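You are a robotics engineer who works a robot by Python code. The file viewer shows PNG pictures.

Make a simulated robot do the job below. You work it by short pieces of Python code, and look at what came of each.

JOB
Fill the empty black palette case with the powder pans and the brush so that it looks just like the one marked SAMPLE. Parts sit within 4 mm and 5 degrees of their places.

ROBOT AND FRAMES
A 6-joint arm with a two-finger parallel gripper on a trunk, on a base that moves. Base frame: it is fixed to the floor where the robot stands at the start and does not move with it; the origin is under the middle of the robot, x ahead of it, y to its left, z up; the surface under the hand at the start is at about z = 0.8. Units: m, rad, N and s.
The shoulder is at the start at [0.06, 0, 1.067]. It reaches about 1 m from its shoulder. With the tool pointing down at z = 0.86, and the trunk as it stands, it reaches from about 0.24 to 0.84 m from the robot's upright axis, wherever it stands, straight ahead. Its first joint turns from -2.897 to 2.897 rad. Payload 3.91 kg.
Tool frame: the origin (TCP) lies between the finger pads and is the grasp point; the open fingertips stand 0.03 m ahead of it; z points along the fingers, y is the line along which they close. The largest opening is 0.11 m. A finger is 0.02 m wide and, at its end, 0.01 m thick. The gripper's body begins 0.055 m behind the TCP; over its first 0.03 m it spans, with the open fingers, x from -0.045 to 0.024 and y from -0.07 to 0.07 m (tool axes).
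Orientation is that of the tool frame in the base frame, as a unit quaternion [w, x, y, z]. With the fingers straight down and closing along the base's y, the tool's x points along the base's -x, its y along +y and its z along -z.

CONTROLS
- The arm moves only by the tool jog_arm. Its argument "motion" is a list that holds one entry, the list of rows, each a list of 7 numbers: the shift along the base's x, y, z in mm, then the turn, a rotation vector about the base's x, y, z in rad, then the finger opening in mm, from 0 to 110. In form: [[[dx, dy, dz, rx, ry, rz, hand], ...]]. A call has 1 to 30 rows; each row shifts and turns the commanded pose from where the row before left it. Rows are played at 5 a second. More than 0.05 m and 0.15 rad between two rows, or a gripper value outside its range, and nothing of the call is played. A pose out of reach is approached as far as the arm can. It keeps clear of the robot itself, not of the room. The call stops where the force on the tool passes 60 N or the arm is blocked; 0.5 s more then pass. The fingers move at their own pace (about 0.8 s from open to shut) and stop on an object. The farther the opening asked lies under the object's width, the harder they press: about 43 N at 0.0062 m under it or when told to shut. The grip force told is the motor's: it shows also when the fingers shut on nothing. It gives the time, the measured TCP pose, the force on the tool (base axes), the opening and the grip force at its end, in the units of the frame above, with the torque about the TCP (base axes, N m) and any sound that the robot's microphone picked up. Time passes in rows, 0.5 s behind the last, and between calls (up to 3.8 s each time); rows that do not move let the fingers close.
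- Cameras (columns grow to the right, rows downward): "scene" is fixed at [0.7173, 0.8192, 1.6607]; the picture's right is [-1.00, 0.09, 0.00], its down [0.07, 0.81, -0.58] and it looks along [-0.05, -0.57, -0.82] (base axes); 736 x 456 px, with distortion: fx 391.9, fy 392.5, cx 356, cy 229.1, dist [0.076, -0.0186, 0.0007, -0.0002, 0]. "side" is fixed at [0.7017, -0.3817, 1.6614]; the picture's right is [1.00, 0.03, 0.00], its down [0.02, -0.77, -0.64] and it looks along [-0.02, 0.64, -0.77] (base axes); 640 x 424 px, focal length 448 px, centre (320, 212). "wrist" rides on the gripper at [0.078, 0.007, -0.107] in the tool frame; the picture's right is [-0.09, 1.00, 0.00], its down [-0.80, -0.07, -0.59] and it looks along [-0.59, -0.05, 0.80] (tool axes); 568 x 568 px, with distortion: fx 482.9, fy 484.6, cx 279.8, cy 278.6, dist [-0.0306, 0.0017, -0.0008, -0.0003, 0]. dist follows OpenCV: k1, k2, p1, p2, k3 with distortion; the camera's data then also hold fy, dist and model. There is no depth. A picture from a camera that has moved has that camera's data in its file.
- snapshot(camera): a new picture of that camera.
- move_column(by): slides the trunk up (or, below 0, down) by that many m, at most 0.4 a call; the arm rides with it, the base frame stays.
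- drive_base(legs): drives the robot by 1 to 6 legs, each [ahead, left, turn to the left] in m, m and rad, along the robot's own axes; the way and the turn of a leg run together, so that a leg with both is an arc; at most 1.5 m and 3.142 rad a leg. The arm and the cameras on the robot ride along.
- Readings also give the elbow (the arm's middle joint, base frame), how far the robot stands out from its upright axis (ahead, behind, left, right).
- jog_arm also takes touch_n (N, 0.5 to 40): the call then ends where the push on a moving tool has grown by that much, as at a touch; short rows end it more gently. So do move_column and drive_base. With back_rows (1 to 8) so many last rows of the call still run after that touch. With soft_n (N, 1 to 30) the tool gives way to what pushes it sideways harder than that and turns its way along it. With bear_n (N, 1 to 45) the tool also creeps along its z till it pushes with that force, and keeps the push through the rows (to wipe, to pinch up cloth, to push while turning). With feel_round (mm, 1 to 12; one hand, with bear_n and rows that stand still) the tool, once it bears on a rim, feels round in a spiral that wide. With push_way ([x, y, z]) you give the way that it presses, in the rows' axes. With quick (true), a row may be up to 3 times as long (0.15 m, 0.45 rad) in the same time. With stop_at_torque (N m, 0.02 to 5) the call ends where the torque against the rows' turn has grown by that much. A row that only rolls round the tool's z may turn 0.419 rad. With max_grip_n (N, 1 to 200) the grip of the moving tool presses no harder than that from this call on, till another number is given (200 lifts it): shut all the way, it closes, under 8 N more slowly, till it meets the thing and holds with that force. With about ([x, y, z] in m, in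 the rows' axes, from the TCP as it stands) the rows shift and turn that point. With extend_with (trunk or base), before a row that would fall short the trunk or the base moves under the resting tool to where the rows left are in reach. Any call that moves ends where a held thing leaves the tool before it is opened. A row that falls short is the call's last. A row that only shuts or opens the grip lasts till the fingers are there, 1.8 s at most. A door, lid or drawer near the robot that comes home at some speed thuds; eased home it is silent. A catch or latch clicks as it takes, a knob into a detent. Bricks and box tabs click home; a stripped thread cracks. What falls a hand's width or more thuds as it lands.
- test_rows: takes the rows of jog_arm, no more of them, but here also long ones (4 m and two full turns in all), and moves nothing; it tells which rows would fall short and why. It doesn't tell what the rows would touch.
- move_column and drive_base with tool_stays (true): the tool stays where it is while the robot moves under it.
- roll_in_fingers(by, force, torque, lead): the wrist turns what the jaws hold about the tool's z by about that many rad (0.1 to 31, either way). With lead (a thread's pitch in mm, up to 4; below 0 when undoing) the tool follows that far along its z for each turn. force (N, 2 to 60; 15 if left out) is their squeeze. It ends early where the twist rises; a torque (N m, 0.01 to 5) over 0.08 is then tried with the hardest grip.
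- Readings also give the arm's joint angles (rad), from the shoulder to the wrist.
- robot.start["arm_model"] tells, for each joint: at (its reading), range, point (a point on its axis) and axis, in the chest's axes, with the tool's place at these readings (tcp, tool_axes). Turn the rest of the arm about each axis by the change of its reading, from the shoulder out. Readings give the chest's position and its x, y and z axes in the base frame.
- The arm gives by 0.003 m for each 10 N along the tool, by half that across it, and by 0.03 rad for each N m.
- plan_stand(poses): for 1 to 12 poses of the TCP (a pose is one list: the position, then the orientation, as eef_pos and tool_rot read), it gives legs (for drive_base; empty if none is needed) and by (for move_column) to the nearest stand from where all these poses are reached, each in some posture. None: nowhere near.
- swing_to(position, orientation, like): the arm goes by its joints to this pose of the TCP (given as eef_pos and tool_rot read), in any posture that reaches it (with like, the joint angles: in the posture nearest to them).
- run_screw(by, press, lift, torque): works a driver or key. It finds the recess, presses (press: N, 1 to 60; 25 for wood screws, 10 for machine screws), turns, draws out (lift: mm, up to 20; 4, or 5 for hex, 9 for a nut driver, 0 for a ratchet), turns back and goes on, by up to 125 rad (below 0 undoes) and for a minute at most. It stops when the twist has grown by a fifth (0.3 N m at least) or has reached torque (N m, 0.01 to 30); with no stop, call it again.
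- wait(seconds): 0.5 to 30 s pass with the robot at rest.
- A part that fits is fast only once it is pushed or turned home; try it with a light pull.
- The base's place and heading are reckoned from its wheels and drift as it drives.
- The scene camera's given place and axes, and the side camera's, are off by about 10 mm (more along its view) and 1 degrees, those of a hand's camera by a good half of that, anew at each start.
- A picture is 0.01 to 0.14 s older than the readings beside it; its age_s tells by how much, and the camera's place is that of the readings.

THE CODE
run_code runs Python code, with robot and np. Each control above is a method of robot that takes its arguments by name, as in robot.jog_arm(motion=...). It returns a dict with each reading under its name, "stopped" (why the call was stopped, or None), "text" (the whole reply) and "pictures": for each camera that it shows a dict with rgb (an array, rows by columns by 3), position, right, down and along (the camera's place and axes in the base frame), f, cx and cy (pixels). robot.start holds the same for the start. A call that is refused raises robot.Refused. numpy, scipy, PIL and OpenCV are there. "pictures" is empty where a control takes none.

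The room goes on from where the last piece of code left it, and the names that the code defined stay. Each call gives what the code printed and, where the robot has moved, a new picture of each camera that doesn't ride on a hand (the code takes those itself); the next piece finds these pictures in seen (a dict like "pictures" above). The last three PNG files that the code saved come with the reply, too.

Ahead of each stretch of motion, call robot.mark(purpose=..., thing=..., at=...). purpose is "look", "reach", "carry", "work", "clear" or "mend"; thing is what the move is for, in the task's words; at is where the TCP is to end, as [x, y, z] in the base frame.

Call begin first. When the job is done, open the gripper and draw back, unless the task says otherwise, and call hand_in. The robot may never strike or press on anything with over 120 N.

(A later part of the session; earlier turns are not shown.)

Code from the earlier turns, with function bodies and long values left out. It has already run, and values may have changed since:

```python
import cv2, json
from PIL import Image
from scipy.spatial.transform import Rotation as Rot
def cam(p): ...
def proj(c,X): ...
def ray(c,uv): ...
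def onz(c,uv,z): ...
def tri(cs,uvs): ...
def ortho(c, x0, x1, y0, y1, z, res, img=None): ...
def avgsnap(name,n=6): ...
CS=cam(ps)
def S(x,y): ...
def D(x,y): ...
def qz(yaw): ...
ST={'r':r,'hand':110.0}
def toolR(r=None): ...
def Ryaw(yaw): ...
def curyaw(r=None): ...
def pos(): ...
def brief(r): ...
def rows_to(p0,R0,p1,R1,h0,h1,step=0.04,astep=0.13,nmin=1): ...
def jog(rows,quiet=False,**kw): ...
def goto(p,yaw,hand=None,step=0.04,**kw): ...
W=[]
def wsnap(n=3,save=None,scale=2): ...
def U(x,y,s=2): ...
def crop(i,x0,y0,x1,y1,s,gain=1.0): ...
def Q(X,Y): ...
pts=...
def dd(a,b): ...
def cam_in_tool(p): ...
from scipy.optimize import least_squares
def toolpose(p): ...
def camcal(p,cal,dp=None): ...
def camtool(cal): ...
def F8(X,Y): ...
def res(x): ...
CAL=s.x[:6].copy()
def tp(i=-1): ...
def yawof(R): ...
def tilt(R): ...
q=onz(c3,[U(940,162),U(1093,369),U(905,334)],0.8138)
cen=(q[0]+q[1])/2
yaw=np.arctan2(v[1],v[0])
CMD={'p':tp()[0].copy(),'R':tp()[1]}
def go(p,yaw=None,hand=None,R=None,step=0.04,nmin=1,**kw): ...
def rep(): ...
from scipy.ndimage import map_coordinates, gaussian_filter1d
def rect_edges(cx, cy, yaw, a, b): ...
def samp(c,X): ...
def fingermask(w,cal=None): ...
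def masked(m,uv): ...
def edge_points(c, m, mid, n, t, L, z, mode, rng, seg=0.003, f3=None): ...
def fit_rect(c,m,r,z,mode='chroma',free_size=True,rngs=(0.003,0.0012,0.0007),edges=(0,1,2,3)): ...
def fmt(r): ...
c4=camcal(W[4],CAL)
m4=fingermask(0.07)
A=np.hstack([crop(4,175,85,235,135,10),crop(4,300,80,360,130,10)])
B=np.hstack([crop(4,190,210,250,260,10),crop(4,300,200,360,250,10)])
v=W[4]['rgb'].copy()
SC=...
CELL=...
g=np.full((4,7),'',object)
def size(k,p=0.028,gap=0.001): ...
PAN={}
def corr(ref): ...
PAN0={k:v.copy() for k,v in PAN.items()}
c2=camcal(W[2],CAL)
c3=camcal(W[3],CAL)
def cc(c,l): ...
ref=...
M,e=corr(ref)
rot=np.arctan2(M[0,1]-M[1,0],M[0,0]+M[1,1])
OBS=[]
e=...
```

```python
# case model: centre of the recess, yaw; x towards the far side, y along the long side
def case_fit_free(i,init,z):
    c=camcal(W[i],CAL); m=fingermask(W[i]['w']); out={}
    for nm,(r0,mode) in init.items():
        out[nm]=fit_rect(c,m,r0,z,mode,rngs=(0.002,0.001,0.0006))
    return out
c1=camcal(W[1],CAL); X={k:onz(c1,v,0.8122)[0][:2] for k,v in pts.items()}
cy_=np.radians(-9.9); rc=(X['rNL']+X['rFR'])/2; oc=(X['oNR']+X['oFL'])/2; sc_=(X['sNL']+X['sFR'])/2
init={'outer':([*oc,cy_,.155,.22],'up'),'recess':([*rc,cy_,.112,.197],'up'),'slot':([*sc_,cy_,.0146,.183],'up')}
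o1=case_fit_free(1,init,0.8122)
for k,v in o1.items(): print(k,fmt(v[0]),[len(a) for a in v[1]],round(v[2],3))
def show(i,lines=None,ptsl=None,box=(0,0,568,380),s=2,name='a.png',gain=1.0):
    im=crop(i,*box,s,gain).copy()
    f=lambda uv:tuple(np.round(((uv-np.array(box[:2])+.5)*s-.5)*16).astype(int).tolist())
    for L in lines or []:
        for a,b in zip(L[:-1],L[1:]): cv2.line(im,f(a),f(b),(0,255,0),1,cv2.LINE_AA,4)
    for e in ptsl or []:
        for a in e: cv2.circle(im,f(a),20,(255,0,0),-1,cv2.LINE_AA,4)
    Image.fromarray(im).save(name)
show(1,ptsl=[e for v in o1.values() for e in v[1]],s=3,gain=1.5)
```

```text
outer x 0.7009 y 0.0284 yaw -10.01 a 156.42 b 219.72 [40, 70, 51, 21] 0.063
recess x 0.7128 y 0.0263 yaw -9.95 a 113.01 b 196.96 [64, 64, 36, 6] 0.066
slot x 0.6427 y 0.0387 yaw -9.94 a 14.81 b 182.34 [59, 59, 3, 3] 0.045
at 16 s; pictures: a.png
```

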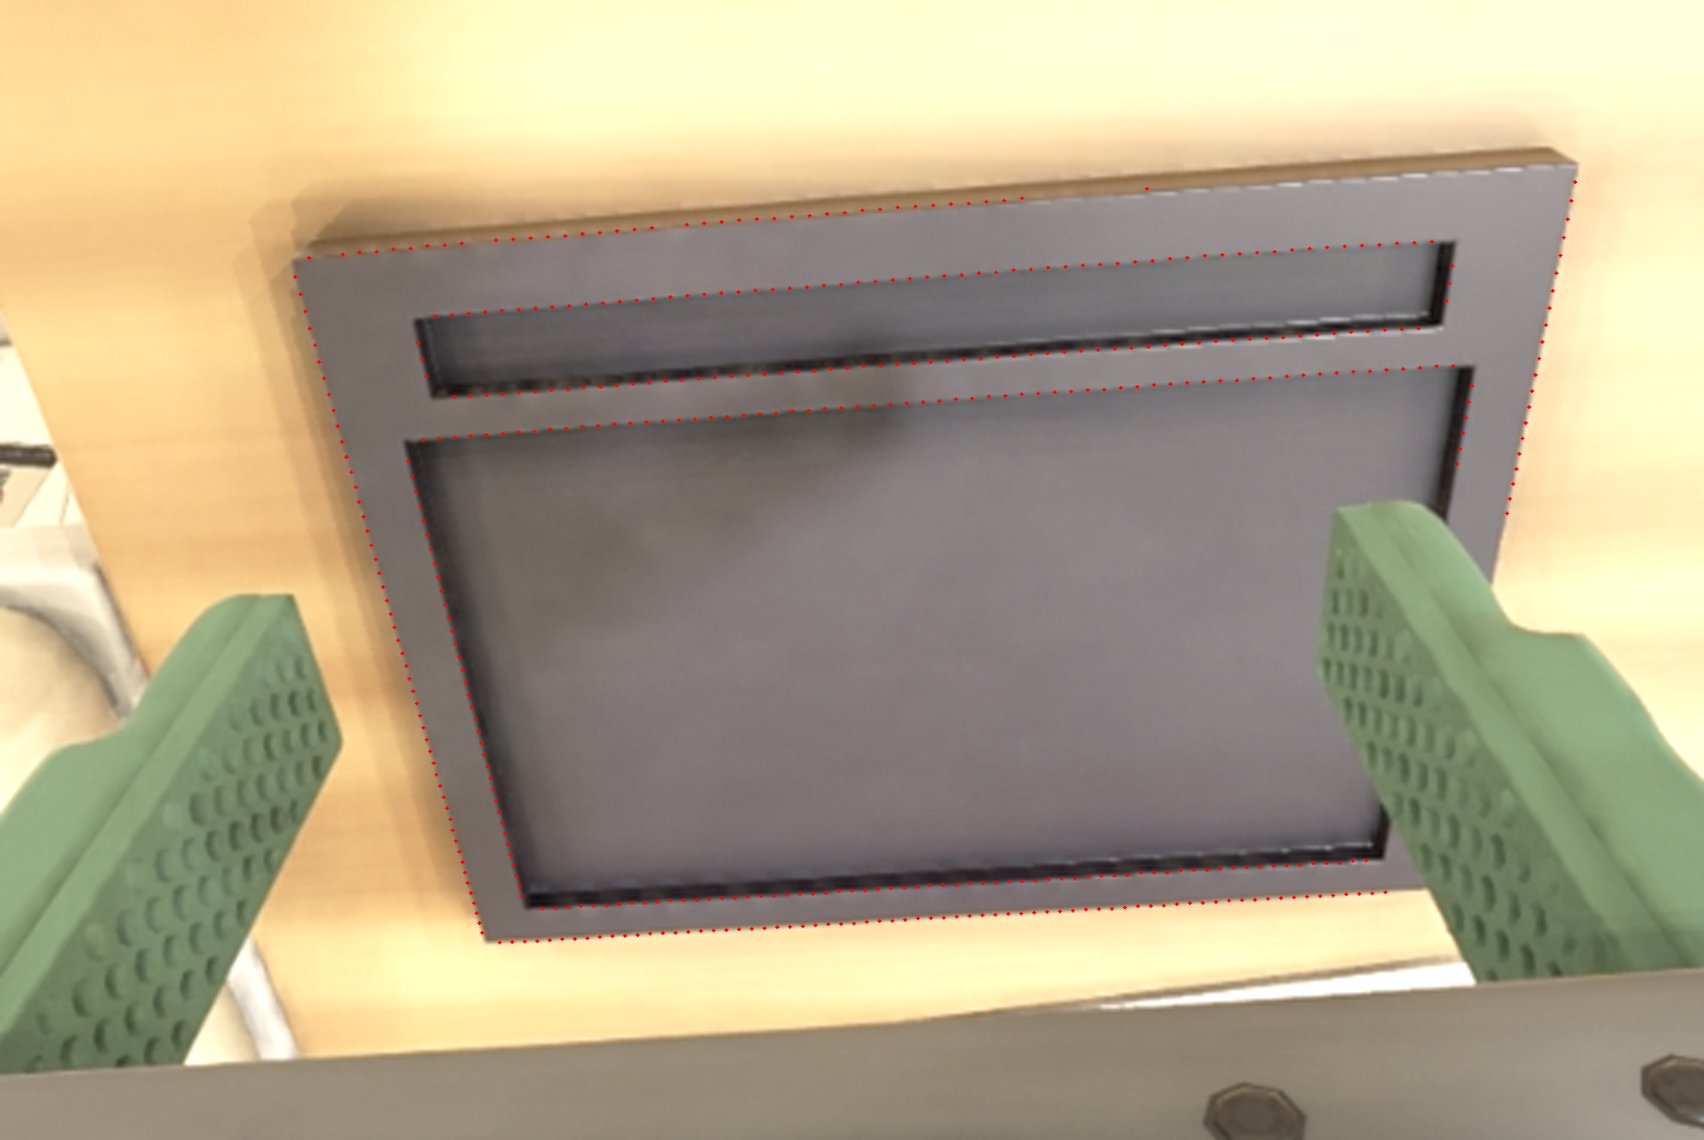

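```python
CASE=np.array([o1['recess'][0][0],o1['recess'][0][1],o1['recess'][0][2]])
CG={'recess':[0,0,.113,.197],'outer':[-0.0121,0,.1564,.2198],'slot':[-0.0712,0,.0148,.1823]}
def case_rect(case,nm,CG_=None):
    gx,gy,a,b=(CG_ or CG)[nm]; c_,s_=np.cos(case[2]),np.sin(case[2])
    return [case[0]+c_*gx-s_*gy,case[1]+s_*gx+c_*gy,case[2],a,b]
COBS=[]
for i in (0,1,2):
    c=camcal(W[i],CAL); m=fingermask(W[i]['w'])
    for nm in CG:
        E=rect_edges(*case_rect(CASE,nm)); EP=[edge_points(c,m,*E[k],0.8122,'up',0.002) for k in range(4)]
        if nm=='outer': EP[0]=np.zeros((0,2))
        if i==0: EP[3]=np.zeros((0,2))
        if i==2: EP[2]=np.zeros((0,2))
        print(i,nm,[len(a) for a in EP]); COBS.append((i,nm,EP))
fing2=[((1,-1),0.05495,F8(383,103)),((-1,-1),0.05495,F8(516,497)),((1,1),0.05495,F8(843,115)),((-1,1),0.05495,F8(787,540)),
((1,-1),0.035,np.array([157.3,192.1])),((1,1),0.035,np.array([380.3,173.8]))]
pn=sorted({k for _,k,_ in OBS}); nv=5
def unpack(x): return x[:6],x[6],x[7],x[8],x[9:12],x[12:12+6*nv].reshape(nv,6),x[12+6*nv:12+6*nv+3*len(pn)].reshape(-1,3),x[12+6*nv+3*len(pn):]
def res(x):
    cal,hw,zp,zc,case,dp,pp,ex=unpack(x); cs=[camcal(W[i],cal,dp[i]) for i in range(nv)]; out=[]
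    for i,k,EP in OBS:
        a,b=size(k); E=rect_edges(*pp[pn.index(k)],a-0.002+ex[0],b-0.002+ex[0])
        for j in range(4):
            if len(EP[j])>2 and not(i==3 and k=='brownS' and j==0): out.append(((onz(cs[i],EP[j],zp)[:,:2]-E[j][0])@E[j][1]-(ex[1] if j==0 else 0))/0.00015)
    G={'recess':[0,0,.113+ex[2],.197+ex[3]],'outer':[-0.0121+ex[4],0,.1564,.2198+ex[5]],'slot':[-0.0712+ex[6],0,.0148+ex[7],.1823+ex[8]]}
    for i,nm,EP in COBS:
        E=rect_edges(*case_rect(case,nm,G))
        for j in range(4):
            if len(EP[j])>2: out.append(((onz(cs[i],EP[j],zc)[:,:2]-E[j][0])@E[j][1])/0.0003)
    ct=camtool(cal)
    for (sx,sy),w_,uv in fing2: out.append((proj(ct,np.array([sx*hw,sy*w_,0.03]))-uv)/0.4)
    out+=[cal[:3]/0.004,cal[3:]/0.007,[(hw-0.01)/0.001],(dp/np.array([5e-4]*3+[2e-3]*3)).ravel(),ex/0.002]
    return np.concatenate(out)
pp0=[]
for k in pn:
    i=[o[0] for o in OBS if o[1]==k][0]; pp0.append(fit_rect(camcal(W[i],CAL),fingermask(W[i]['w']),PAN[k]-[0,0,0,.002,.002],0.8142,rngs=(0.004,0.002,0.001))[0][:3])
x0=np.r_[CAL,0.0095,0.8142,0.8122,CASE,np.zeros(6*nv),np.ravel(pp0),np.zeros(9)]
s=least_squares(res,x0,x_scale=0.001,loss='soft_l1')
cal,hw,zp,zc,case,dp,pp,ex=unpack(s.x)
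np.set_printoptions(suppress=True,linewidth=160)
print('cal',np.round(cal*1000,2),'hw',hw,'zp',zp,'zc',zc,'case',case); print(np.round(dp*1000,2)); print('ex',np.round(ex*1000,2))
ct=camtool(cal)
for (sx,sy),w_,uv in fing2: print(np.round(proj(ct,np.array([sx*hw,sy*w_,0.03]))-uv,2))
print(np.median(np.abs(s.fun)))
```

```text
0 recess [19, 0, 14, 0]
0 outer [0, 6, 1, 0]
0 slot [13, 16, 3, 0]
1 recess [64, 64, 36, 6]
1 outer [0, 69, 51, 21]
1 slot [59, 59, 3, 3]
2 recess [0, 0, 0, 10]
2 outer [0, 0, 0, 0]
2 slot [0, 0, 0, 0]
cal [-2.88  3.5  -1.1   3.28 -3.43  1.65] hw 0.009418449204739634 zp 0.8143590284282016 zc 0.8119415021418106 case [ 0.71124689  0.02649523 -0.17243332]
[[ 0.36  0.05  0.02  0.13 -0.84 -0.2 ]
 [-0.38 -0.11  0.02  0.59  0.92 -0.9 ]
 [ 0.03  0.12  0.48  0.72  0.06  0.81]
 [-0.16  0.78 -0.43 -2.2  -1.04 -0.71]
 [ 0.14 -1.42 -0.06 -0.18  1.01  0.5 ]]
ex [-0.06  0.   -0.64 -0.22 -0.41 -0.18  0.4   0.04  0.16]
[-0.38 -0.12]
[0.07 0.02]
[-0.11 -0.11]
[0.59 0.02]
[0.56 0.05]
[-0.46  0.15]
0.2500754149675685
at 16 s; pictures: none, as the robot has not moved
```

```python
CAL=cal.copy(); CASE=case.copy()
c2=camcal(W[2],CAL,dp[2])
def P8(X,Y,ox,oy): return np.array([ox+(X+.5)/8-.5,oy+(Y+.5)/8-.5])
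for top,bot in [(P8(797-640,146,305,235),P8(790-640,92,305,235)),(P8(1437-640,297,305,235),P8(1415-640,242,305,235)),(P8(692-640,405,305,235),P8(672-640,360,305,235))]:
    Xt=onz(c2,top,0.8140)[0]; hs=np.arange(0.004,0.014,0.0001); e=[np.linalg.norm(proj(c2,Xt-[0,0,h])-bot) for h in hs]; print(hs[np.argmin(e)],min(e))
def pan_fit(i,k,r0=None,z=0.8143,mode=None,rngs=(0.004,0.002,0.001),c=None,verbose=True):
    c=c or camcal(W[i],CAL); m=fingermask(W[i]['w']); a,b=size(k)
    mode=mode or {'black':'up','gray':'down','white':'down'}.get(k,'chroma')
    ins=0 if mode=='down' else 0.002
    r0=np.r_[(PAN[k] if r0 is None else r0)[:3],a-ins,b-ins]
    r_,EP,e=fit_rect(c,m,r0,z,mode,rngs=rngs)
    if verbose: print(k,fmt(r_),[len(a) for a in EP],round(e,3),'z by size %.4f'%(c['t'][2]-(c['t'][2]-z)*(b-ins)/r_[4]))
    return r_,EP
r4,_=pan_fit(4,'pinkB')
print(tp(4)[0])
```

```text
0.00780000000000001 0.04892839749533286
0.00780000000000001 0.3917937967671369
0.006300000000000006 2.05723310775845
pinkB x 0.7484 y 0.5555 yaw -15.45 a 53.05 b 52.95 [16, 16, 16, 16] 0.024 z by size 0.8141
[0.7482556  0.55503856 0.867768  ]
at 16 s; pictures: none, as the robot has not moved
```

```python
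def rel(d,rv=(0,0,0),hand=None,n=1,extra=None,**kw):
    h=ST['hand'] if hand is None else hand
    rows=[list(np.array(d)/n*1000)+list(np.array(rv)/n)+[h] for i in range(n)]+(extra or [])
    return jog(rows,**kw)
t,R=tp(4)
d=np.array([r4[0]-t[0],r4[1]-t[1],0.8403-t[2]]); dy=r4[2]-yawof(R); print(d,dy)
CMD['p']=t+d; CMD['R']=Ryaw(r4[2])
rel(d,(0,0,dy),hand=66,n=3)
wsnap(save='w1.png'); rep()
r5,_=pan_fit(5,'pinkB',r4)
```

```text
[ 0.0001325   0.00047537 -0.027468  ] -0.006573115858277745
t 17.0 pos [0.7475, 0.5542, 0.839] yaw -15.06 rot [-0.001, 0.131, 0.991, 0.001] F [-1.0, -0.3, 0.0] T [0.03, 0.02, 0.0] w 0.0659 gf 0.1 stop None
tool [0.7479 0.5548 0.8409] yaw -15.10 tilt [ 0.04 -0.02] | minus cmd [-0.48 -0.7   0.59] [ 0.04 -0.02  0.35] | eef-tool [-0.41 -0.61 -1.89]
pinkB x 0.7489 y 0.5544 yaw -15.43 a 53.44 b 53.26 [16, 16, 16, 16] 0.019 z by size 0.8150
at 17 s; pictures: scene, side, w1.png
```

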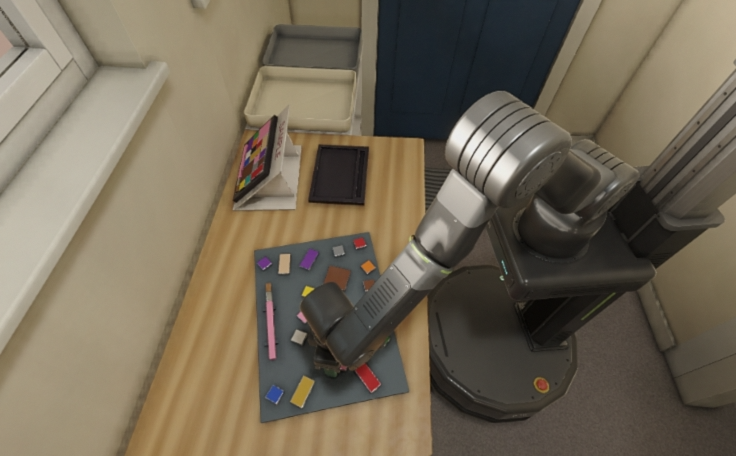

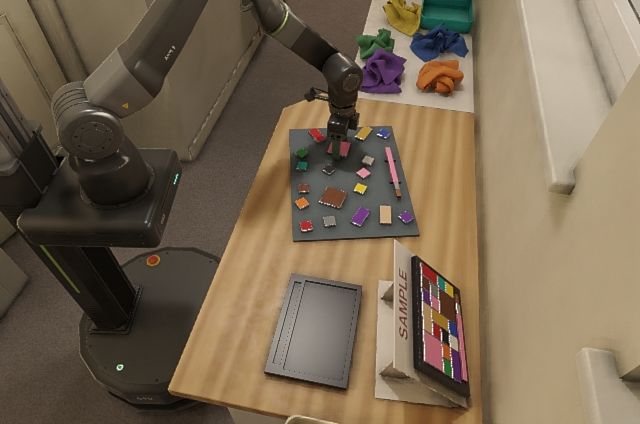

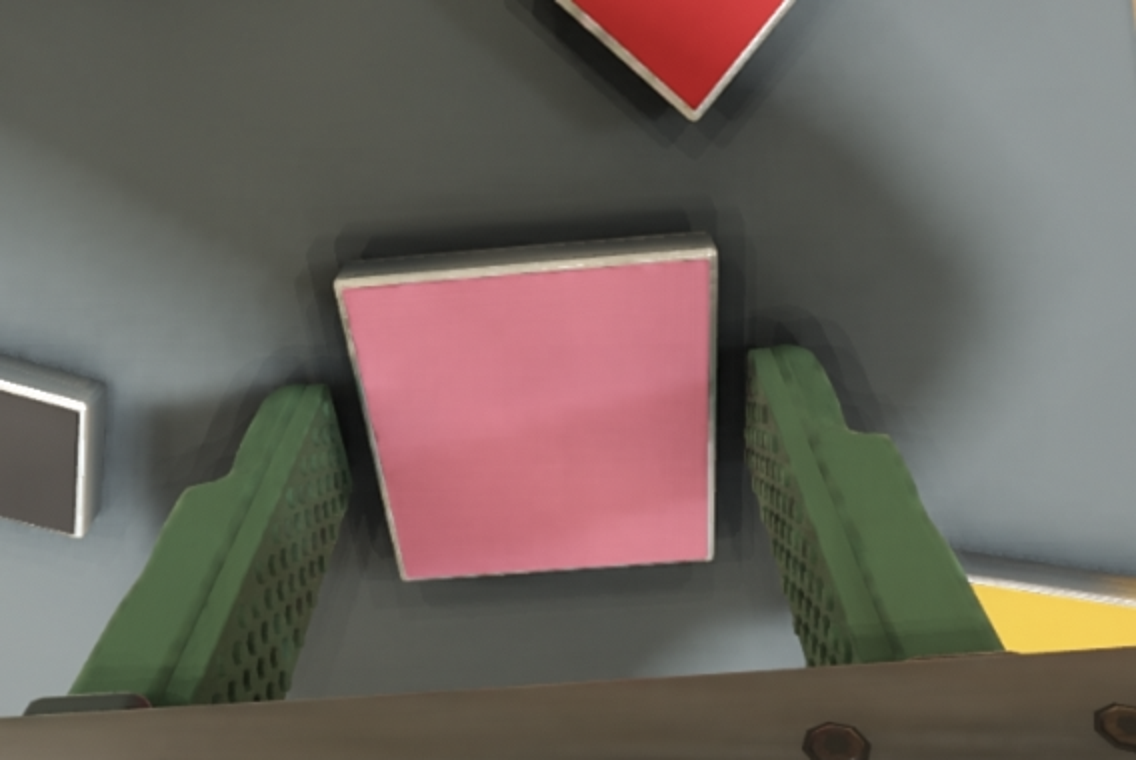

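```python
rel([0,0,0],hand=0,max_grip_n=10)
wsnap(save='w1.png'); rep()
def inhand(i,k,x0=(0,0,0),z=0.0262,mode=None,verbose=True,rngs=(0.003,0.0015,0.0008)):
    # pan pose in a level frame at the TCP (x ahead = -tool x, y = tool y, z up); free height and tilt
    ct=camtool(CAL); Fm=np.diag([-1,1,-1.]); c=dict(ct); c['t']=Fm@ct['t']; c['R']=ct['R']@Fm; c['rgb']=W[i]['rgb']
    a,b=size(k); mode=mode or {'black':'up','gray':'down','white':'down'}.get(k,'chroma'); ins=0 if mode=='down' else 0.002
    m=fingermask(max(W[i]['w'],b+0.0003))
    r_,EP,e=fit_rect(c,m,[*x0,a-ins,b-ins],-z,mode,rngs=rngs)
    def f(x):
        Rm=Rot.from_rotvec([x[4],x[5],x[2]]).as_matrix(); o=np.array([x[0],x[1],x[3]]); cc_=dict(c); cc_['t']=Rm.T@(c['t']-o); cc_['R']=c['R']@Rm
        E=rect_edges(0,0,0,a-ins,b-ins)
        return np.concatenate([((onz(cc_,EP[j],0)[:,:2]-E[j][0])@E[j][1])/0.0001 for j in range(4) if len(EP[j])]+[x[4:6]/0.01,[(x[3]+z)/0.002]])
    s=least_squares(f,[r_[0],r_[1],r_[2],-z,0,0],x_scale=[1e-3,1e-3,.02,1e-3,.02,.02],loss='soft_l1'); x=s.x
    dep=(0.03+x[3]-(0.0003 if ins else 0))
    if verbose: print(k,'in hand x %.2f y %.2f yaw %.2f depth %.2f tilt %.2f %.2f'%(x[0]*1e3,x[1]*1e3,np.degrees(x[2]),dep*1e3,*np.degrees(x[4:6])),[len(a) for a in EP],'res %.3f'%(np.median(np.abs(s.fun))*.1),'| flat',fmt(r_))
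    return x,dep,EP
inhand(5,'pinkB'); h_=inhand(6,'pinkB')
```

```text
t 18.3 pos [0.748, 0.555, 0.8403] yaw -15.51 rot [-0.002, 0.135, 0.991, 0.0] F [0.2, -0.2, 1.8] T [-0.08, -0.02, 0.01] w 0.0549 gf 11.8 stop None
    ['mean force: [0.07, -0.1, 0.32]']
tool [0.7481 0.5531 0.8393] yaw -15.44 tilt [0.02 0.25] | minus cmd [-0.24 -2.38 -1.04] [0.02 0.25 0.01] | eef-tool [-0.15  1.86  1.04]
pinkB in hand x 0.59 y -0.08 yaw -0.31 depth 3.80 tilt -0.02 -0.29 [16, 16, 16, 16] res 0.021 | flat x 0.0008 y -0.0001 yaw -0.32 a 53.28 b 53.11
pinkB in hand x 0.03 y -0.21 yaw -0.12 depth 3.44 tilt 0.21 -0.24 [16, 16, 5, 4] res 0.023 | flat x 0.0000 y -0.0002 yaw -0.22 a 53.10 b 52.91
at 18 s; pictures: scene, side, w1.png
```

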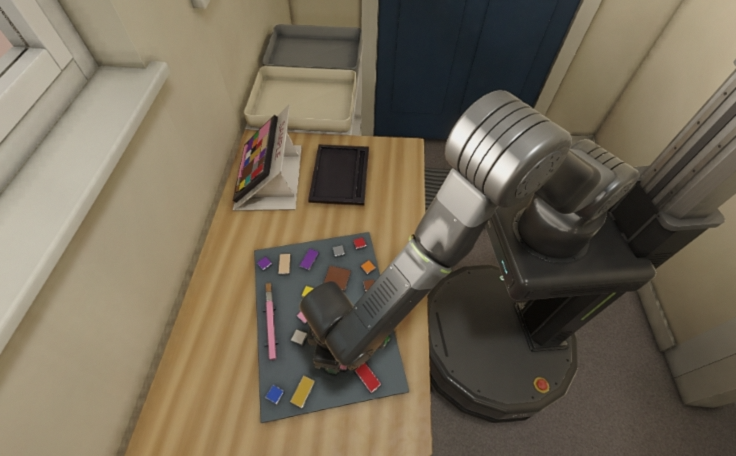

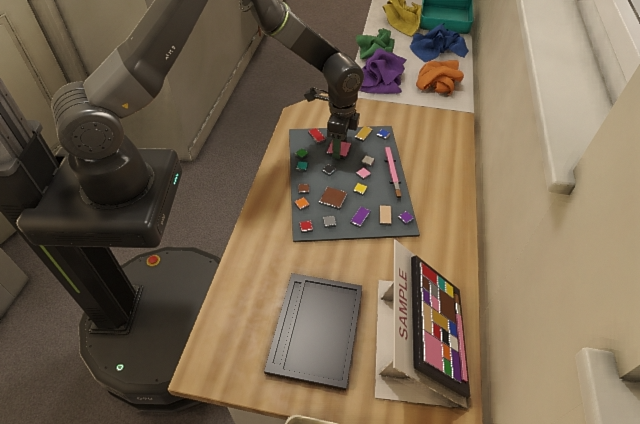

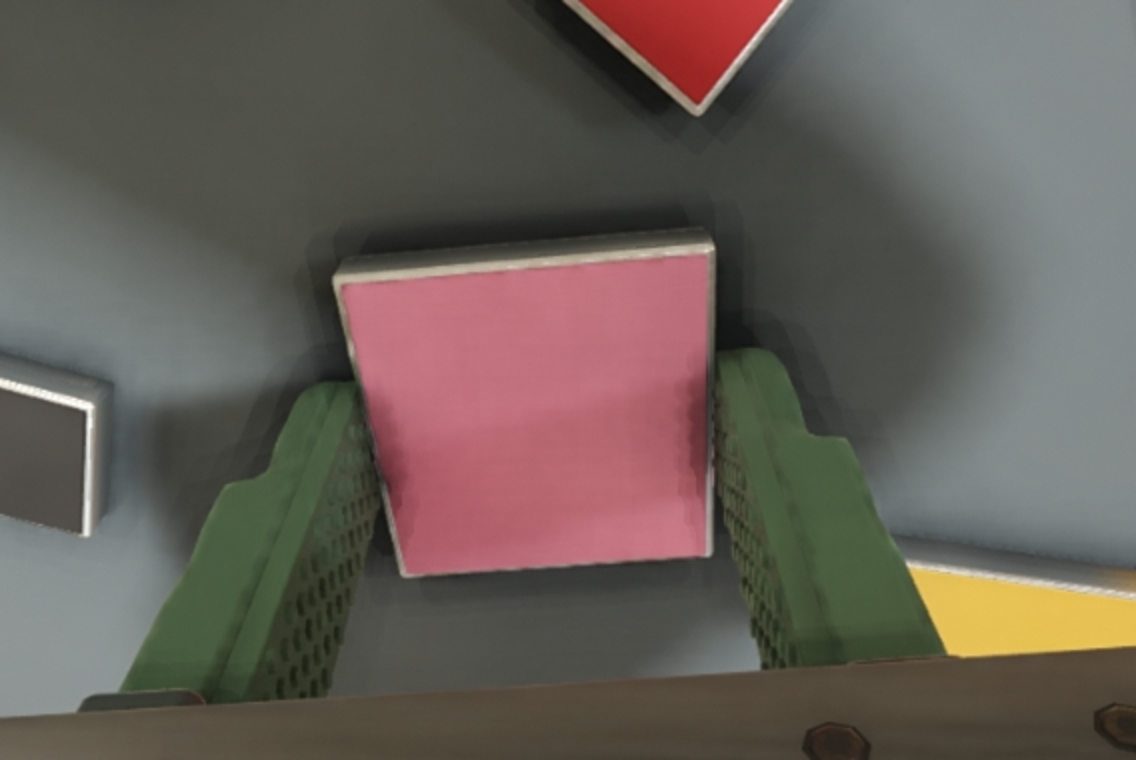

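```python
def cell(k):
    r0,c0,nr,nc=CELL[k]; return np.array([0.042-0.028*(r0+(nr-1)/2),0.084-0.028*(c0+(nc-1)/2)])
def R2(a): return np.array([[np.cos(a),-np.sin(a)],[np.sin(a),np.cos(a)]])
def c2w(xy): return CASE[:2]+R2(CASE[2])@np.asarray(xy)
def arc(p1,yaw1,hand=None,up=0.014,down=0.010,rise=0.035,still=2,hand0=None,pre=None,dry=False,**kw):
    p0=CMD['p'].copy(); R0=CMD['R']; p1=np.array(p1,float); R1=Ryaw(yaw1)
    h0=ST['hand'] if hand0 is None else hand0; h=h0 if hand is None else hand
    a=p0+[0,0,up]; b=p1+[0,0,down]; zt=max(a[2],b[2])+rise
    B=np.array([a,[*(a[:2]+0.06*(b-a)[:2]),zt],[*(b[:2]-0.06*(b-a)[:2]),zt],b]); u=np.linspace(0,1,400)[:,None]
    C=(1-u)**3*B[0]+3*u*(1-u)**2*B[1]+3*u*u*(1-u)*B[2]+u**3*B[3]; sl=np.r_[0,np.cumsum(np.linalg.norm(np.diff(C,axis=0),axis=1))]
    rv=(R1*R0.inv()).as_rotvec()
    n=4
    while True:
        w=np.minimum(1,np.minimum((np.arange(n)+1.2)/2.6,(n-np.arange(n)+0.0)/2.8)); f=np.r_[0,np.cumsum(w)/w.sum()]
        if np.diff(f).max()*sl[-1]<0.047 and np.diff(f).max()*np.linalg.norm(rv)<0.14: break
        n+=1
    Pn=np.stack([np.interp(f*sl[-1],sl,C[:,j]) for j in range(3)],1)
    rows=list(pre or [])+([[0,0,up*1000,0,0,0,h0]] if up else [])
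    rows+=[list((Pn[j+1]-Pn[j])*1000)+list(rv*(f[j+1]-f[j]))+[h0 if j<1 else h] for j in range(n)]
    rows+=([[0,0,-down*1000,0,0,0,h]] if down else [])+[[0,0,0,0,0,0,h]]*still
    if dry: return rows
    r=jog(rows,**kw); CMD['p']=p1; CMD['R']=R1
    return r
ZH=0.8545
tg=np.r_[c2w(cell('pinkB')),ZH]
rows=arc(tg,CASE[2],dry=True); print(len(rows)); print(robot.test_rows(motion=[[[float(v) for v in r] for r in rows]])['text'])
robot.mark(purpose="carry",thing="big pink powder pan",at=[tg[0],tg[1],0.843])
arc(tg,CASE[2])
wsnap(save='w1.png'); rep(); h_=inhand(len(W)-1,'pinkB')
```

```text
16
every row is in reach
t 22.2 pos [0.749, 0.09, 0.854] yaw -9.52 rot [-0.003, 0.083, 0.997, 0.002] F [-0.1, 0.4, 0.3] T [-0.03, -0.01, 0.0] w 0.0549 gf 10.9 stop None
    ['mean force: [-0.06, 0.04, -0.24]']
tool [0.7492 0.09   0.8519] yaw -9.60 tilt [0.35 0.34] | minus cmd [-1.67 -0.68 -2.57] [0.36 0.34 0.28] | eef-tool [-0.17  0.03  2.07]
pinkB in hand x 0.10 y -0.24 yaw -0.12 depth 3.43 tilt 0.16 -0.33 [16, 16, 5, 4] res 0.018 | flat x 0.0001 y -0.0002 yaw -0.19 a 53.15 b 52.92
at 22 s; pictures: scene, side, w1.png
```

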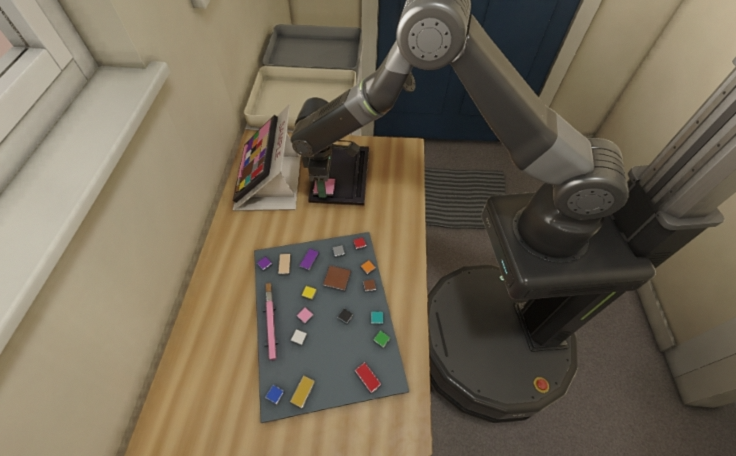

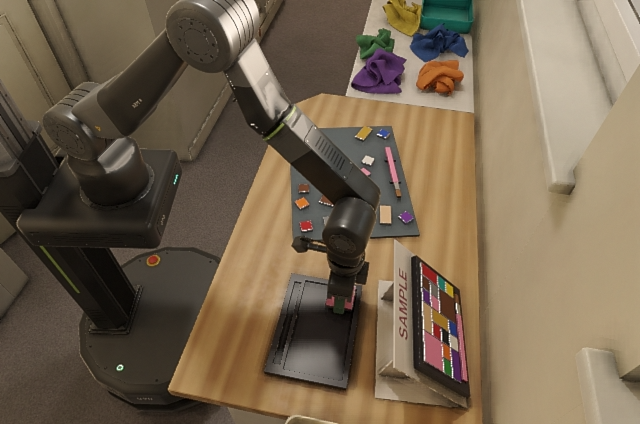

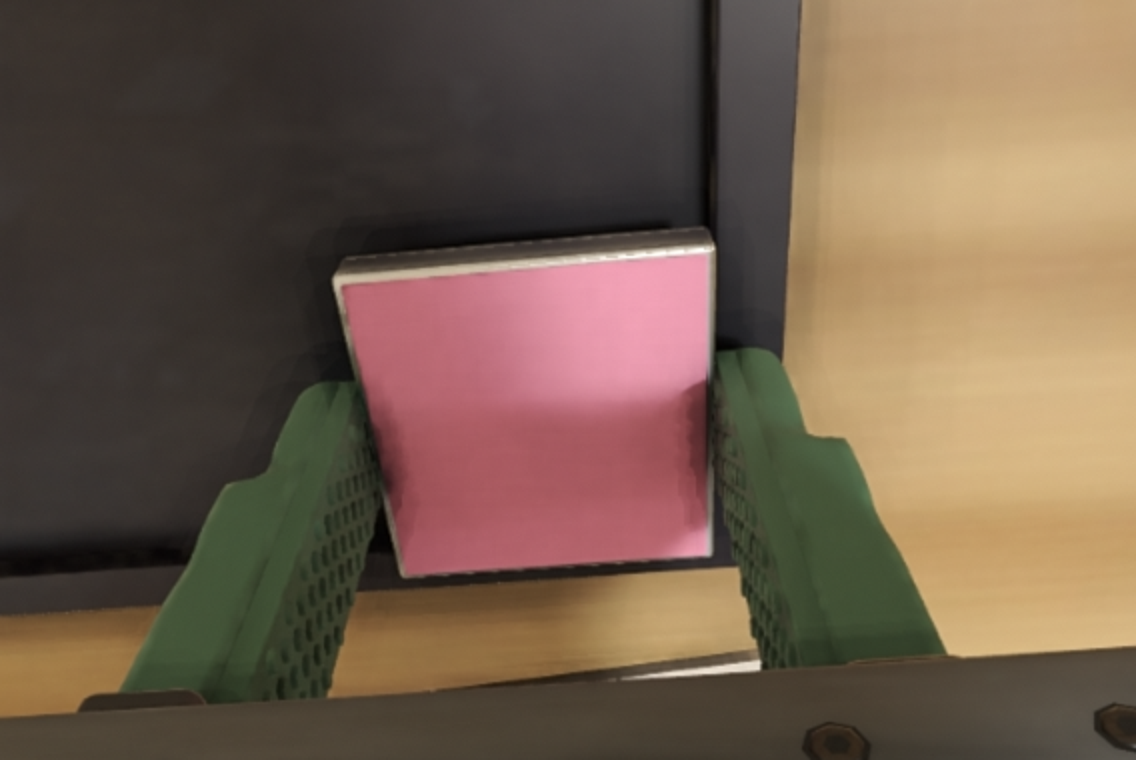

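```python
print(ST['r']['pictures'].keys()); print(ST['r']['text'])
am=robot.start['arm_model']
def fk(r):
    q=np.array(r['joint angles'])-np.array(am['at']); Rm=np.eye(3); t=np.zeros(3)
    for j in range(7):
        ax=np.array(am['axis'][j],float)
        if np.linalg.norm(ax)<0.5: continue
        Rj=Rot.from_rotvec(ax/np.linalg.norm(ax)*q[j]).as_matrix(); pj=np.array(am['point'][j])
        t=t+Rm@(pj-Rj@pj); Rm=Rm@Rj
    A=np.array(r['chest axes']).T
    return np.array(r['chest position'])+A@(Rm@np.array(am['tcp'])+t)
print(fk(ST['r']),ST['r']['eef_pos'],fk(robot.start),robot.start['eef_pos'])
for j in range(3): print(robot.snapshot(camera='wrist')['pictures']['wrist']['position'])
CG={'recess':[0,0,.1126,.1968],'outer':[-0.0124,0,.1564,.2197],'slot':[-0.0709,0,.0148,.1824]}
ZR=0.8120; ZP=0.0023   # rim height; powder top above the rim
PLACED={}   # name -> x,y,yaw in the case frame
def to_case(c):
    Rm=Rot.from_euler('z',CASE[2]).as_matrix(); o=np.r_[CASE[:2],ZR]; d=dict(c)
    d['t']=Rm.T@(c['t']-o); d['R']=c['R']@Rm; d['tp']=Rm.T@(c['tp']-o); d['tR']=Rm.T@c['tR']; return d
def perturb(c,x):
    Rm=Rot.from_rotvec(x[3:6]).as_matrix(); d=dict(c); d['tp']=c['tp']+x[:3]; d['tR']=Rm@c['tR']
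    d['t']=d['tp']+Rm@(c['t']-c['tp']); d['R']=c['R']@Rm.T; return d
def boxmask(m,c,r,z0,z1,mar=0.0006):
    P_=np.array([[*(np.array(r[:2])+R2(r[2])@np.array([sx*(r[3]/2+mar),sy*(r[4]/2+mar)])),z] for sx in(-1,1) for sy in(-1,1) for z in(z0,z1)])
    if ((P_-c['t'])@c['R'][2]).min()<0.02: return
    cv2.fillConvexPoly(m,cv2.convexHull(np.round(np.clip(proj(c,P_),-2000,2000)).astype(np.int32)),1)
def lvlcam():
    ct=camtool(CAL); Fm=np.diag([-1,1,-1.]); c=dict(ct); c['t']=Fm@ct['t']; c['R']=ct['R']@Fm; return c
MODE={'black':'up','gray':'down','white':'down'}
def scene_fit(i,held=None,hx=None,zprior=None,zsig=0.0007,verbose=True,draw=None,psig=None,skip=()):
    c0=to_case(camcal(W[i],CAL)); m=fingermask(max(W[i]['w'],size(held)[1] if held in CELL else 0))
    if held in CELL: boxmask(m,lvlcam(),[hx[0],hx[1],hx[2],*size(held)],hx[3]-0.0085,hx[3])
    elif held is not None: boxmask(m,lvlcam(),hx[:5],hx[5],hx[6])
    zp=(zprior if zprior is not None else (W[i]['eef'][2]+tp(i)[0][2]+CMD['p'][2]+COFF[2])/3)-ZR
    x=np.zeros(6); x[2]=zp-c0['tp'][2]; t0=c0['tp']
    x[:2]=R2(-CASE[2])@((W[i]['eef']+tp(i)[0])/2-tp(i)[0])[:2]
    names=[k for k in PLACED if k not in skip]; pp=np.array([PLACED[k] for k in names]).reshape(-1,3).copy(); pp0=pp.copy()
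    sg=np.array([(psig or {}).get(k,0.0003) for k in names]).reshape(-1,1)*np.array([1,1,35.])
    for rng in (0.003,0.0012,0.0006):
        c=perturb(c0,x); mc=m.copy(); L=[]
        for k,p_ in PLACED.items(): boxmask(mc,c,[*p_,*size(k)],-0.001,0.0023,0.0002)
        for nm in CG:
            gx,gy,a,b=CG[nm]; E=rect_edges(gx,gy,0,a,b)
            for j in range(4):
                if nm=='outer' and j==0: continue
                if nm=='slot' and 'brush' in globals().get('DONE',[]): continue
                e=edge_points(c,mc,*E[j],0.0,'up',rng)
                if len(e)>=3: L.append((nm,j,e,None))
        for n_,k in enumerate(names):
            md=MODE.get(k,'chroma'); ins=0 if md=='down' else 0.002; a,b=size(k); E=rect_edges(*pp[n_],a-ins,b-ins)
            if md!='chroma' and rng>0.002: continue
            for j in range(4):
                e=edge_points(c,m,*E[j],ZP-(0 if ins else 0.0003),md,rng if md=='chroma' else min(rng,0.0007))
                if len(e)>=2: L.append((k,j,e,n_))
        def f(y):
            c=perturb(c0,y[:6]); q=y[6:].reshape(-1,3); out=[]
            for nm,j,e,n_ in L:
                if n_ is None:
                    gx,gy,a,b=CG[nm]; E=rect_edges(gx,gy,0,a,b)[j]; z=0; w=0.00012*np.sqrt(len(e))
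                else:
                    md=MODE.get(nm,'chroma'); ins=0 if md=='down' else 0.002; a,b=size(nm); E=rect_edges(*q[n_],a-ins,b-ins)[j]; z=ZP-(0 if ins else 0.0003); w=(0.00006 if md=='chroma' else 0.00015)*np.sqrt(len(e))
                out.append((onz(c,e,z)[:,:2]-E[0])@E[1]/w)
            out+=[y[:2]/0.004,[(t0[2]+y[2]-zp)/zsig],y[3:5]/0.003,[y[5]/0.02],((q-pp0)/sg).ravel()]
            return np.concatenate(out)
        s=least_squares(f,np.r_[x,pp.ravel()],x_scale=1e-3,loss='soft_l1',f_scale=0.5); x=s.x[:6]; pp=s.x[6:].reshape(-1,3)
    c=perturb(c0,x); cov=np.linalg.inv(s.jac.T@s.jac)
    if verbose:
        o=[]
        for nm,j,e,n_ in L:
            if n_ is None: gx,gy,a,b=CG[nm]; E=rect_edges(gx,gy,0,a,b)[j]; o.append('%s%d:%d:%.2f'%(nm[0],j,len(e),np.median((onz(c,e,0)[:,:2]-E[0])@E[1])*1e3))
        print('tool in case',np.round(c['tp']*1e3,2),'yaw %.2f'%np.degrees(yawof(c['tR'])),'tilt',tilt(Rot.from_matrix(c['tR'])),'sd',np.round(np.sqrt(np.diag(cov)[:3])*1e3,2),'zprior %.2f'%(zp*1e3),' '.join(o))
    seen_={}
    for n_,k in enumerate(names):
        js=sorted({j for nm,j,e,_ in L if nm==k})
        if js:
            seen_[k]=(pp[n_].copy(),js)
            if verbose: print('   ',k,'off cell',np.round((pp[n_][:2]-cell(k))*1e3,2),'yaw %.2f'%np.degrees(pp[n_][2]),js)
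    if draw: show(i,ptsl=[e for _,_,e,_ in L],name=draw,gain=1.3)
    return c,seen_
COFF=np.array([-0.0009,-0.001,-0.0008])
def held_in_case(c,hx):
    Rl=c['tR']@np.diag([-1,1,-1.]); p=c['tp']+Rl@np.array([hx[0],hx[1],hx[3]-0.0063])
    return p,yawof(c['tR'])+hx[2]
c,_=scene_fit(7,'pinkB',h_[0],draw='a.png'); p_,y_=held_in_case(c,h_[0]); print('pan off cell',(p_[:2]-cell('pinkB'))*1e3,np.degrees(y_))
```

```text
dict_keys([])
time: 22.2
eef_pos: [0.749, 0.09, 0.854]
tool_rot: [-0.003, 0.083, 0.997, 0.002]
ft_force: [-0.1, 0.4, 0.3]
mean force: [-0.06, 0.04, -0.24]
ft_torque: [-0.03, -0.01, 0.0]
grip_width: 0.0549
gripper_force: 10.9
joint angles: [0.333, 1.018, 0.0, 1.278, 0.005, 0.853, -0.168]
elbow: [0.5446, 0.227, 1.3354]
joints allow a turn about the tool's z of: [3.142, -2.793]
trunk travel left (down, up): [-0.482, 0.058]
robot x, y, heading: [0.166, 0.3394, -0.002]
stands out: [0.662, 0.28, 0.28, 0.309]
chest position: [0.1659, 0.3382, 1.0669]
chest axes: [[1.0, 0.0006, -0.0016], [-0.0006, 1.0, 0.0008], [0.0016, -0.0008, 1.0]]
[0.7461122  0.09075543 0.85374053] [0.749, 0.09, 0.854] [ 0.59879894 -0.20762347  1.04646306] [0.6003, -0.2069, 1.0445]
[0.6741 0.1089 0.9604]
[0.6741 0.1089 0.9604]
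[0.6741 0.1089 0.9604]
tool in case [24.93 68.64 41.36] yaw 0.39 tilt [0.33 0.4 ] sd [0.67 0.23 0.73] zprior 41.21 r1:5:-0.01 r3:9:0.07 o1:4:-0.02 o3:15:-0.08
pan off cell [-3.19418002 -1.40460242] 0.2690500516975158
at 22 s; pictures: a.png
```

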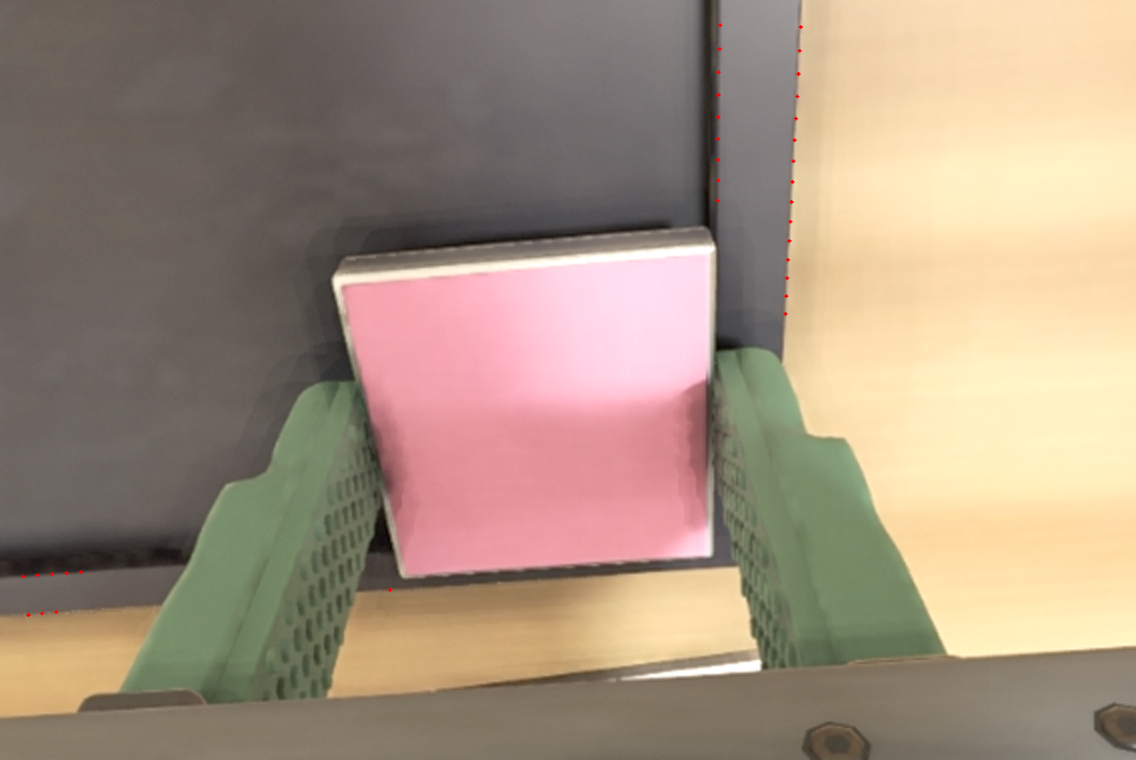

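```python
def fingermask(w,cal=None):
    ct=camtool(CAL if cal is None else cal); m=np.zeros((568,568),np.uint8)
    for s_ in (-1,1):
        for (z0,z1,th,hw) in [(0.0303,0.0,0.0112,0.0103),(0.0075,-0.04,0.0165,0.0105)]:
            P_=np.array([[x,s_*(w/2+y),z] for x in(-hw,hw) for y in(-0.0003,th) for z in(z0,z1)])
            cv2.fillConvexPoly(m,cv2.convexHull(np.round(proj(ct,P_)).astype(np.int32)),1)
    cv2.fillPoly(m,[np.array([[0,355],[35,344],[110,341],[420,326],[568,319],[568,568],[0,568]])],1)
    m[:3]=1;m[:,:3]=1;m[:,-3:]=1
    return cv2.dilate(m,np.ones((3,3),np.uint8))
def crel(steps,dyaw=0.0,hand=None,still=0,**kw):
    # steps in mm in the case frame
    h=ST['hand'] if hand is None else hand; rows=[]
    for j,s_ in enumerate(steps):
        rows.append([*(R2(CASE[2])@np.array(s_[:2],float)),s_[2],0,0,dyaw if j==0 else 0,h])
    rows+=[[0,0,0,0,0,0,h]]*still
    r=jog(rows,**kw)
    CMD['p']=CMD['p']+np.array(rows)[:,:3].sum(0)/1000; CMD['R']=Rot.from_euler('z',dyaw)*CMD['R']
    return r
crel([(2.0,1.1,-4.0),(0,0,-2.5),(0,0,-2.0),(0,0,-1.5)],still=2,touch_n=4)
i=wsnap(save='w1.png'); rep(); h_=inhand(i,'pinkB')
c,_=scene_fit(i,'pinkB',h_[0],draw='a.png'); p_,y_=held_in_case(c,h_[0]); print('pan off cell',(p_[:2]-cell('pinkB'))*1e3,np.degrees(y_))
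v=W[i]['rgb'].copy(); m=fingermask(0.055); v[m>0]=v[m>0]//2+np.array([100,0,0],np.uint8); Image.fromarray(v).save('c.png')
```

```text
t 23.6 pos [0.7522, 0.0904, 0.844] yaw -9.52 rot [-0.002, 0.083, 0.997, 0.005] F [1.0, 0.9, 3.0] T [0.07, -0.05, 0.0] w 0.0549 gf 11.6 stop None
    ['mean force: [0.43, 1.0, 2.34]']
tool [0.7516 0.0914 0.8436] yaw -9.63 tilt [0.5  0.18] | minus cmd [-1.44  0.01 -0.91] [0.5  0.18 0.25] | eef-tool [ 0.64 -1.    0.41]
pinkB in hand x 0.10 y -0.23 yaw -0.15 depth 3.44 tilt 0.12 -0.30 [16, 16, 6, 5] res 0.016 | flat x 0.0001 y -0.0002 yaw -0.20 a 53.14 b 52.94
tool in case [28.83 69.67 32.16] yaw 0.36 tilt [0.52 0.26] sd [0.87 0.23 1.09] zprior 31.76 r1:7:0.03 r3:8:0.15 o1:28:-0.02 o3:14:-0.09
pan off cell [ 0.79094223 -0.25841597] 0.2108952258689172
at 24 s; pictures: scene, side, w1.png, a.png, c.png
```

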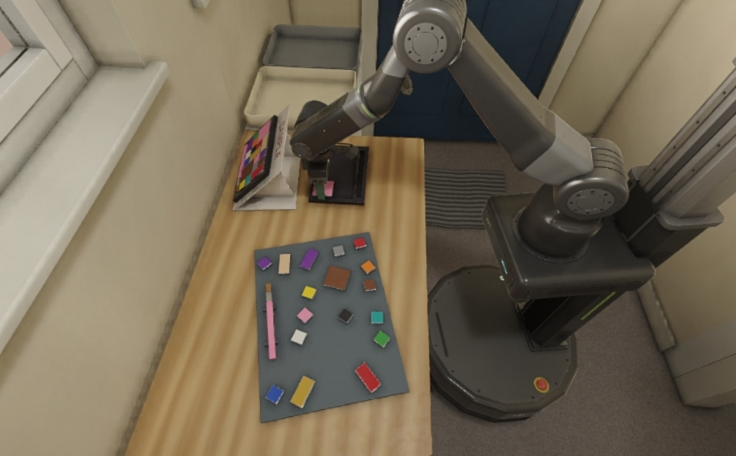

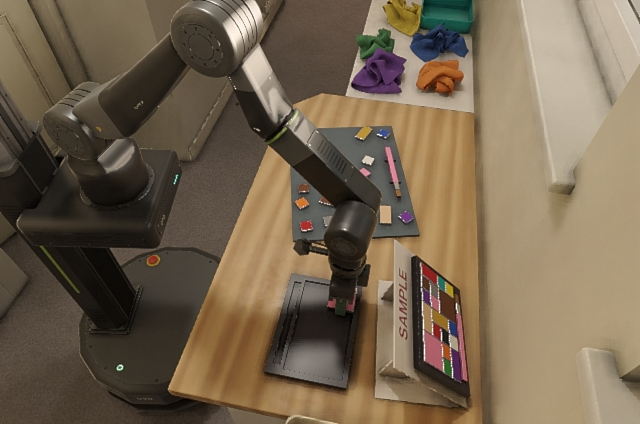

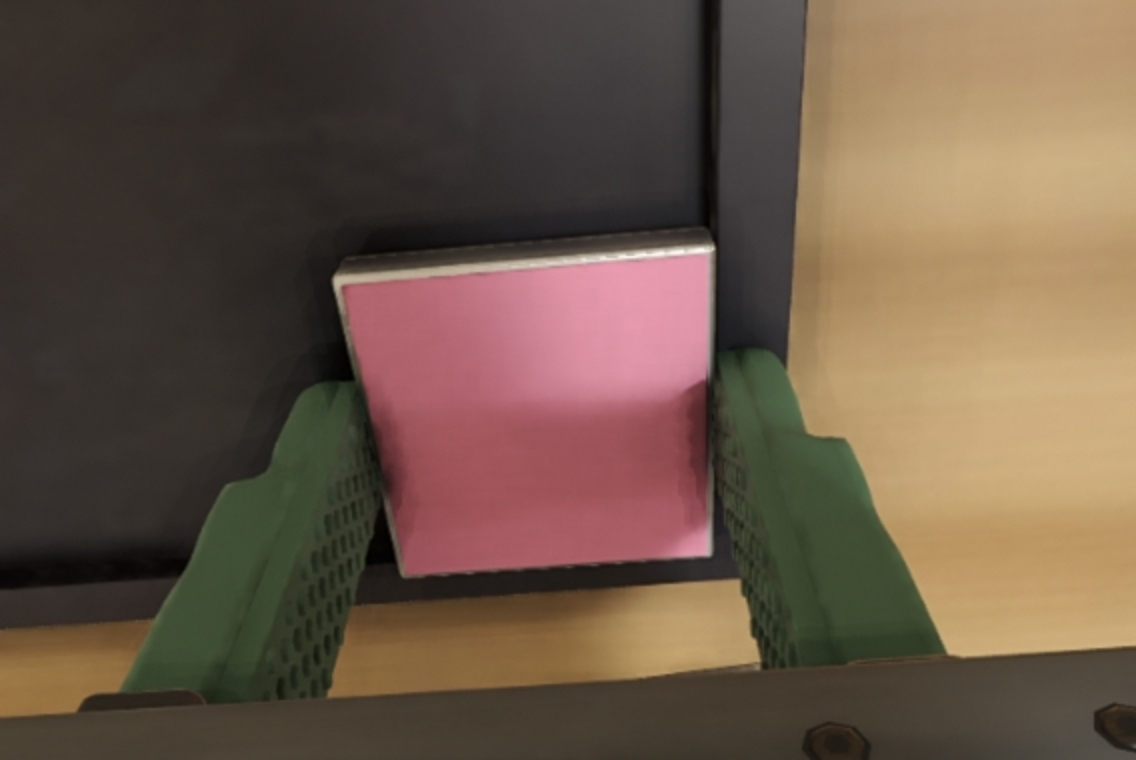

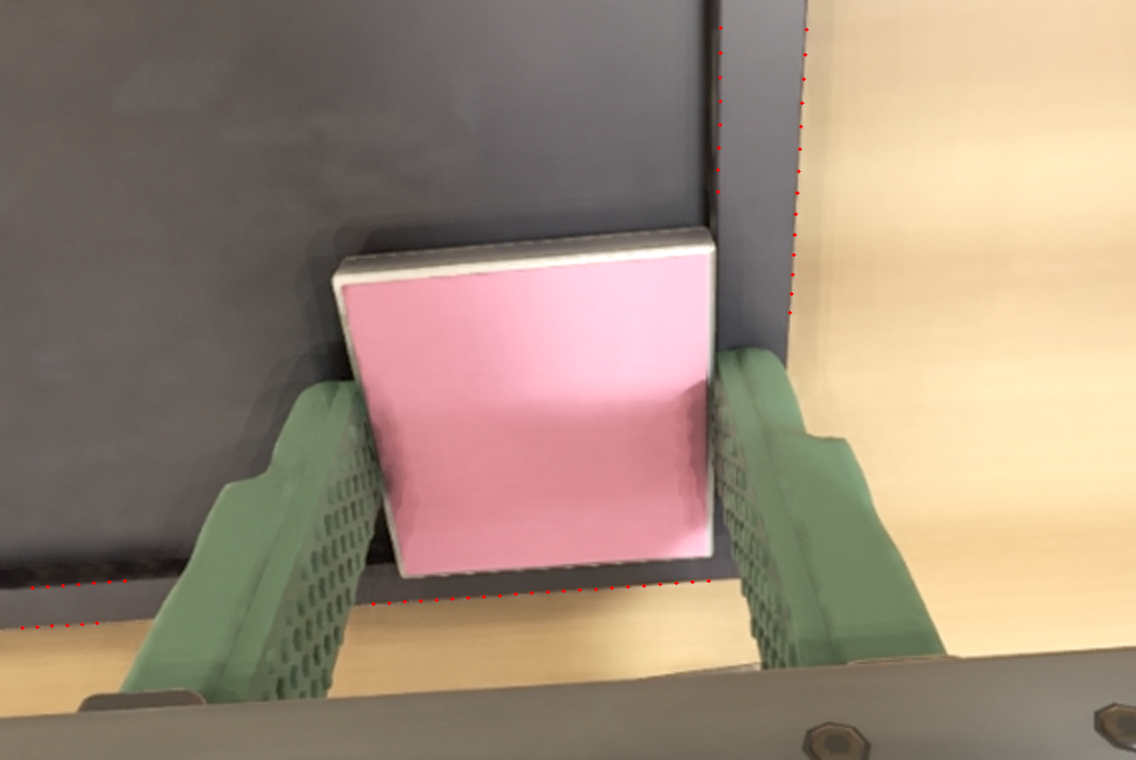

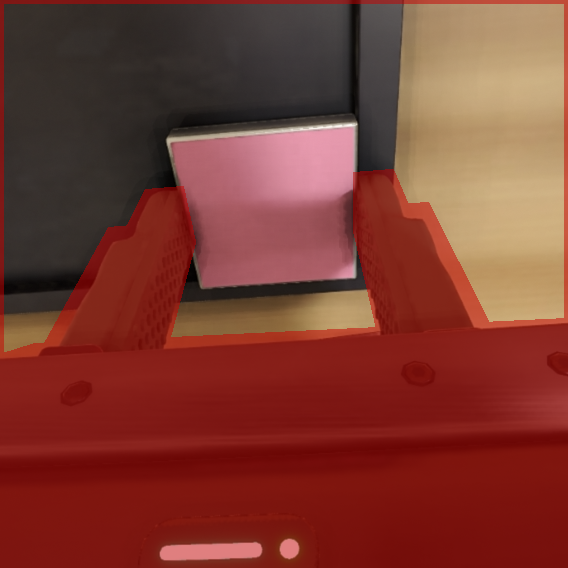

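```python
robot.mark(purpose="clear",thing="big pink powder pan",at=list(CMD['p']+[0,0,0.001]))
r=jog([[0,0,1.0,0,0,0,0],[0,0,0,0,0,0,0],[0,0,0,0,0,0,61],[0,0,0,0,0,0,61]]); CMD['p']=CMD['p']+[0,0,0.001]
i=wsnap(save='w1.png'); rep(); h_=inhand(i,'pinkB',z=0.029)
PLACED['pinkB']=np.r_[cell('pinkB'),0]
c,sn=scene_fit(i,zsig=0.003,psig={'pinkB':0.003},draw='a.png')
```

```text
t 24.7 pos [0.751, 0.0907, 0.8459] yaw -9.76 rot [-0.004, 0.085, 0.996, 0.0] F [-0.1, 0.3, 0.7] T [0.0, -0.03, 0.03] w 0.061 gf 0.0 stop None
    ['mean force: [0.31, -0.28, 0.66]']
tool [0.7518 0.0912 0.8439] yaw -9.64 tilt [0.1  0.33] | minus cmd [-1.24 -0.16 -1.58] [0.1  0.33 0.24] | eef-tool [-0.76 -0.54  1.98]
pinkB in hand x 0.18 y -0.29 yaw -0.20 depth -0.13 tilt -0.06 -0.70 [16, 16, 16, 16] res 0.022 | flat x -0.0002 y -0.0002 yaw -0.20 a 53.03 b 52.67
tool in case [28.79 70.22 32.06] yaw 0.33 tilt [0.09 0.56] sd [0.22 0.15 0.23] zprior 32.84 r1:6:0.03 r3:8:0.13 o1:30:-0.04 o3:14:-0.11
    pinkB off cell [ 0.66 -0.02] yaw 0.11 [0, 1, 2, 3]
at 25 s; pictures: scene, side, w1.png, a.png
```

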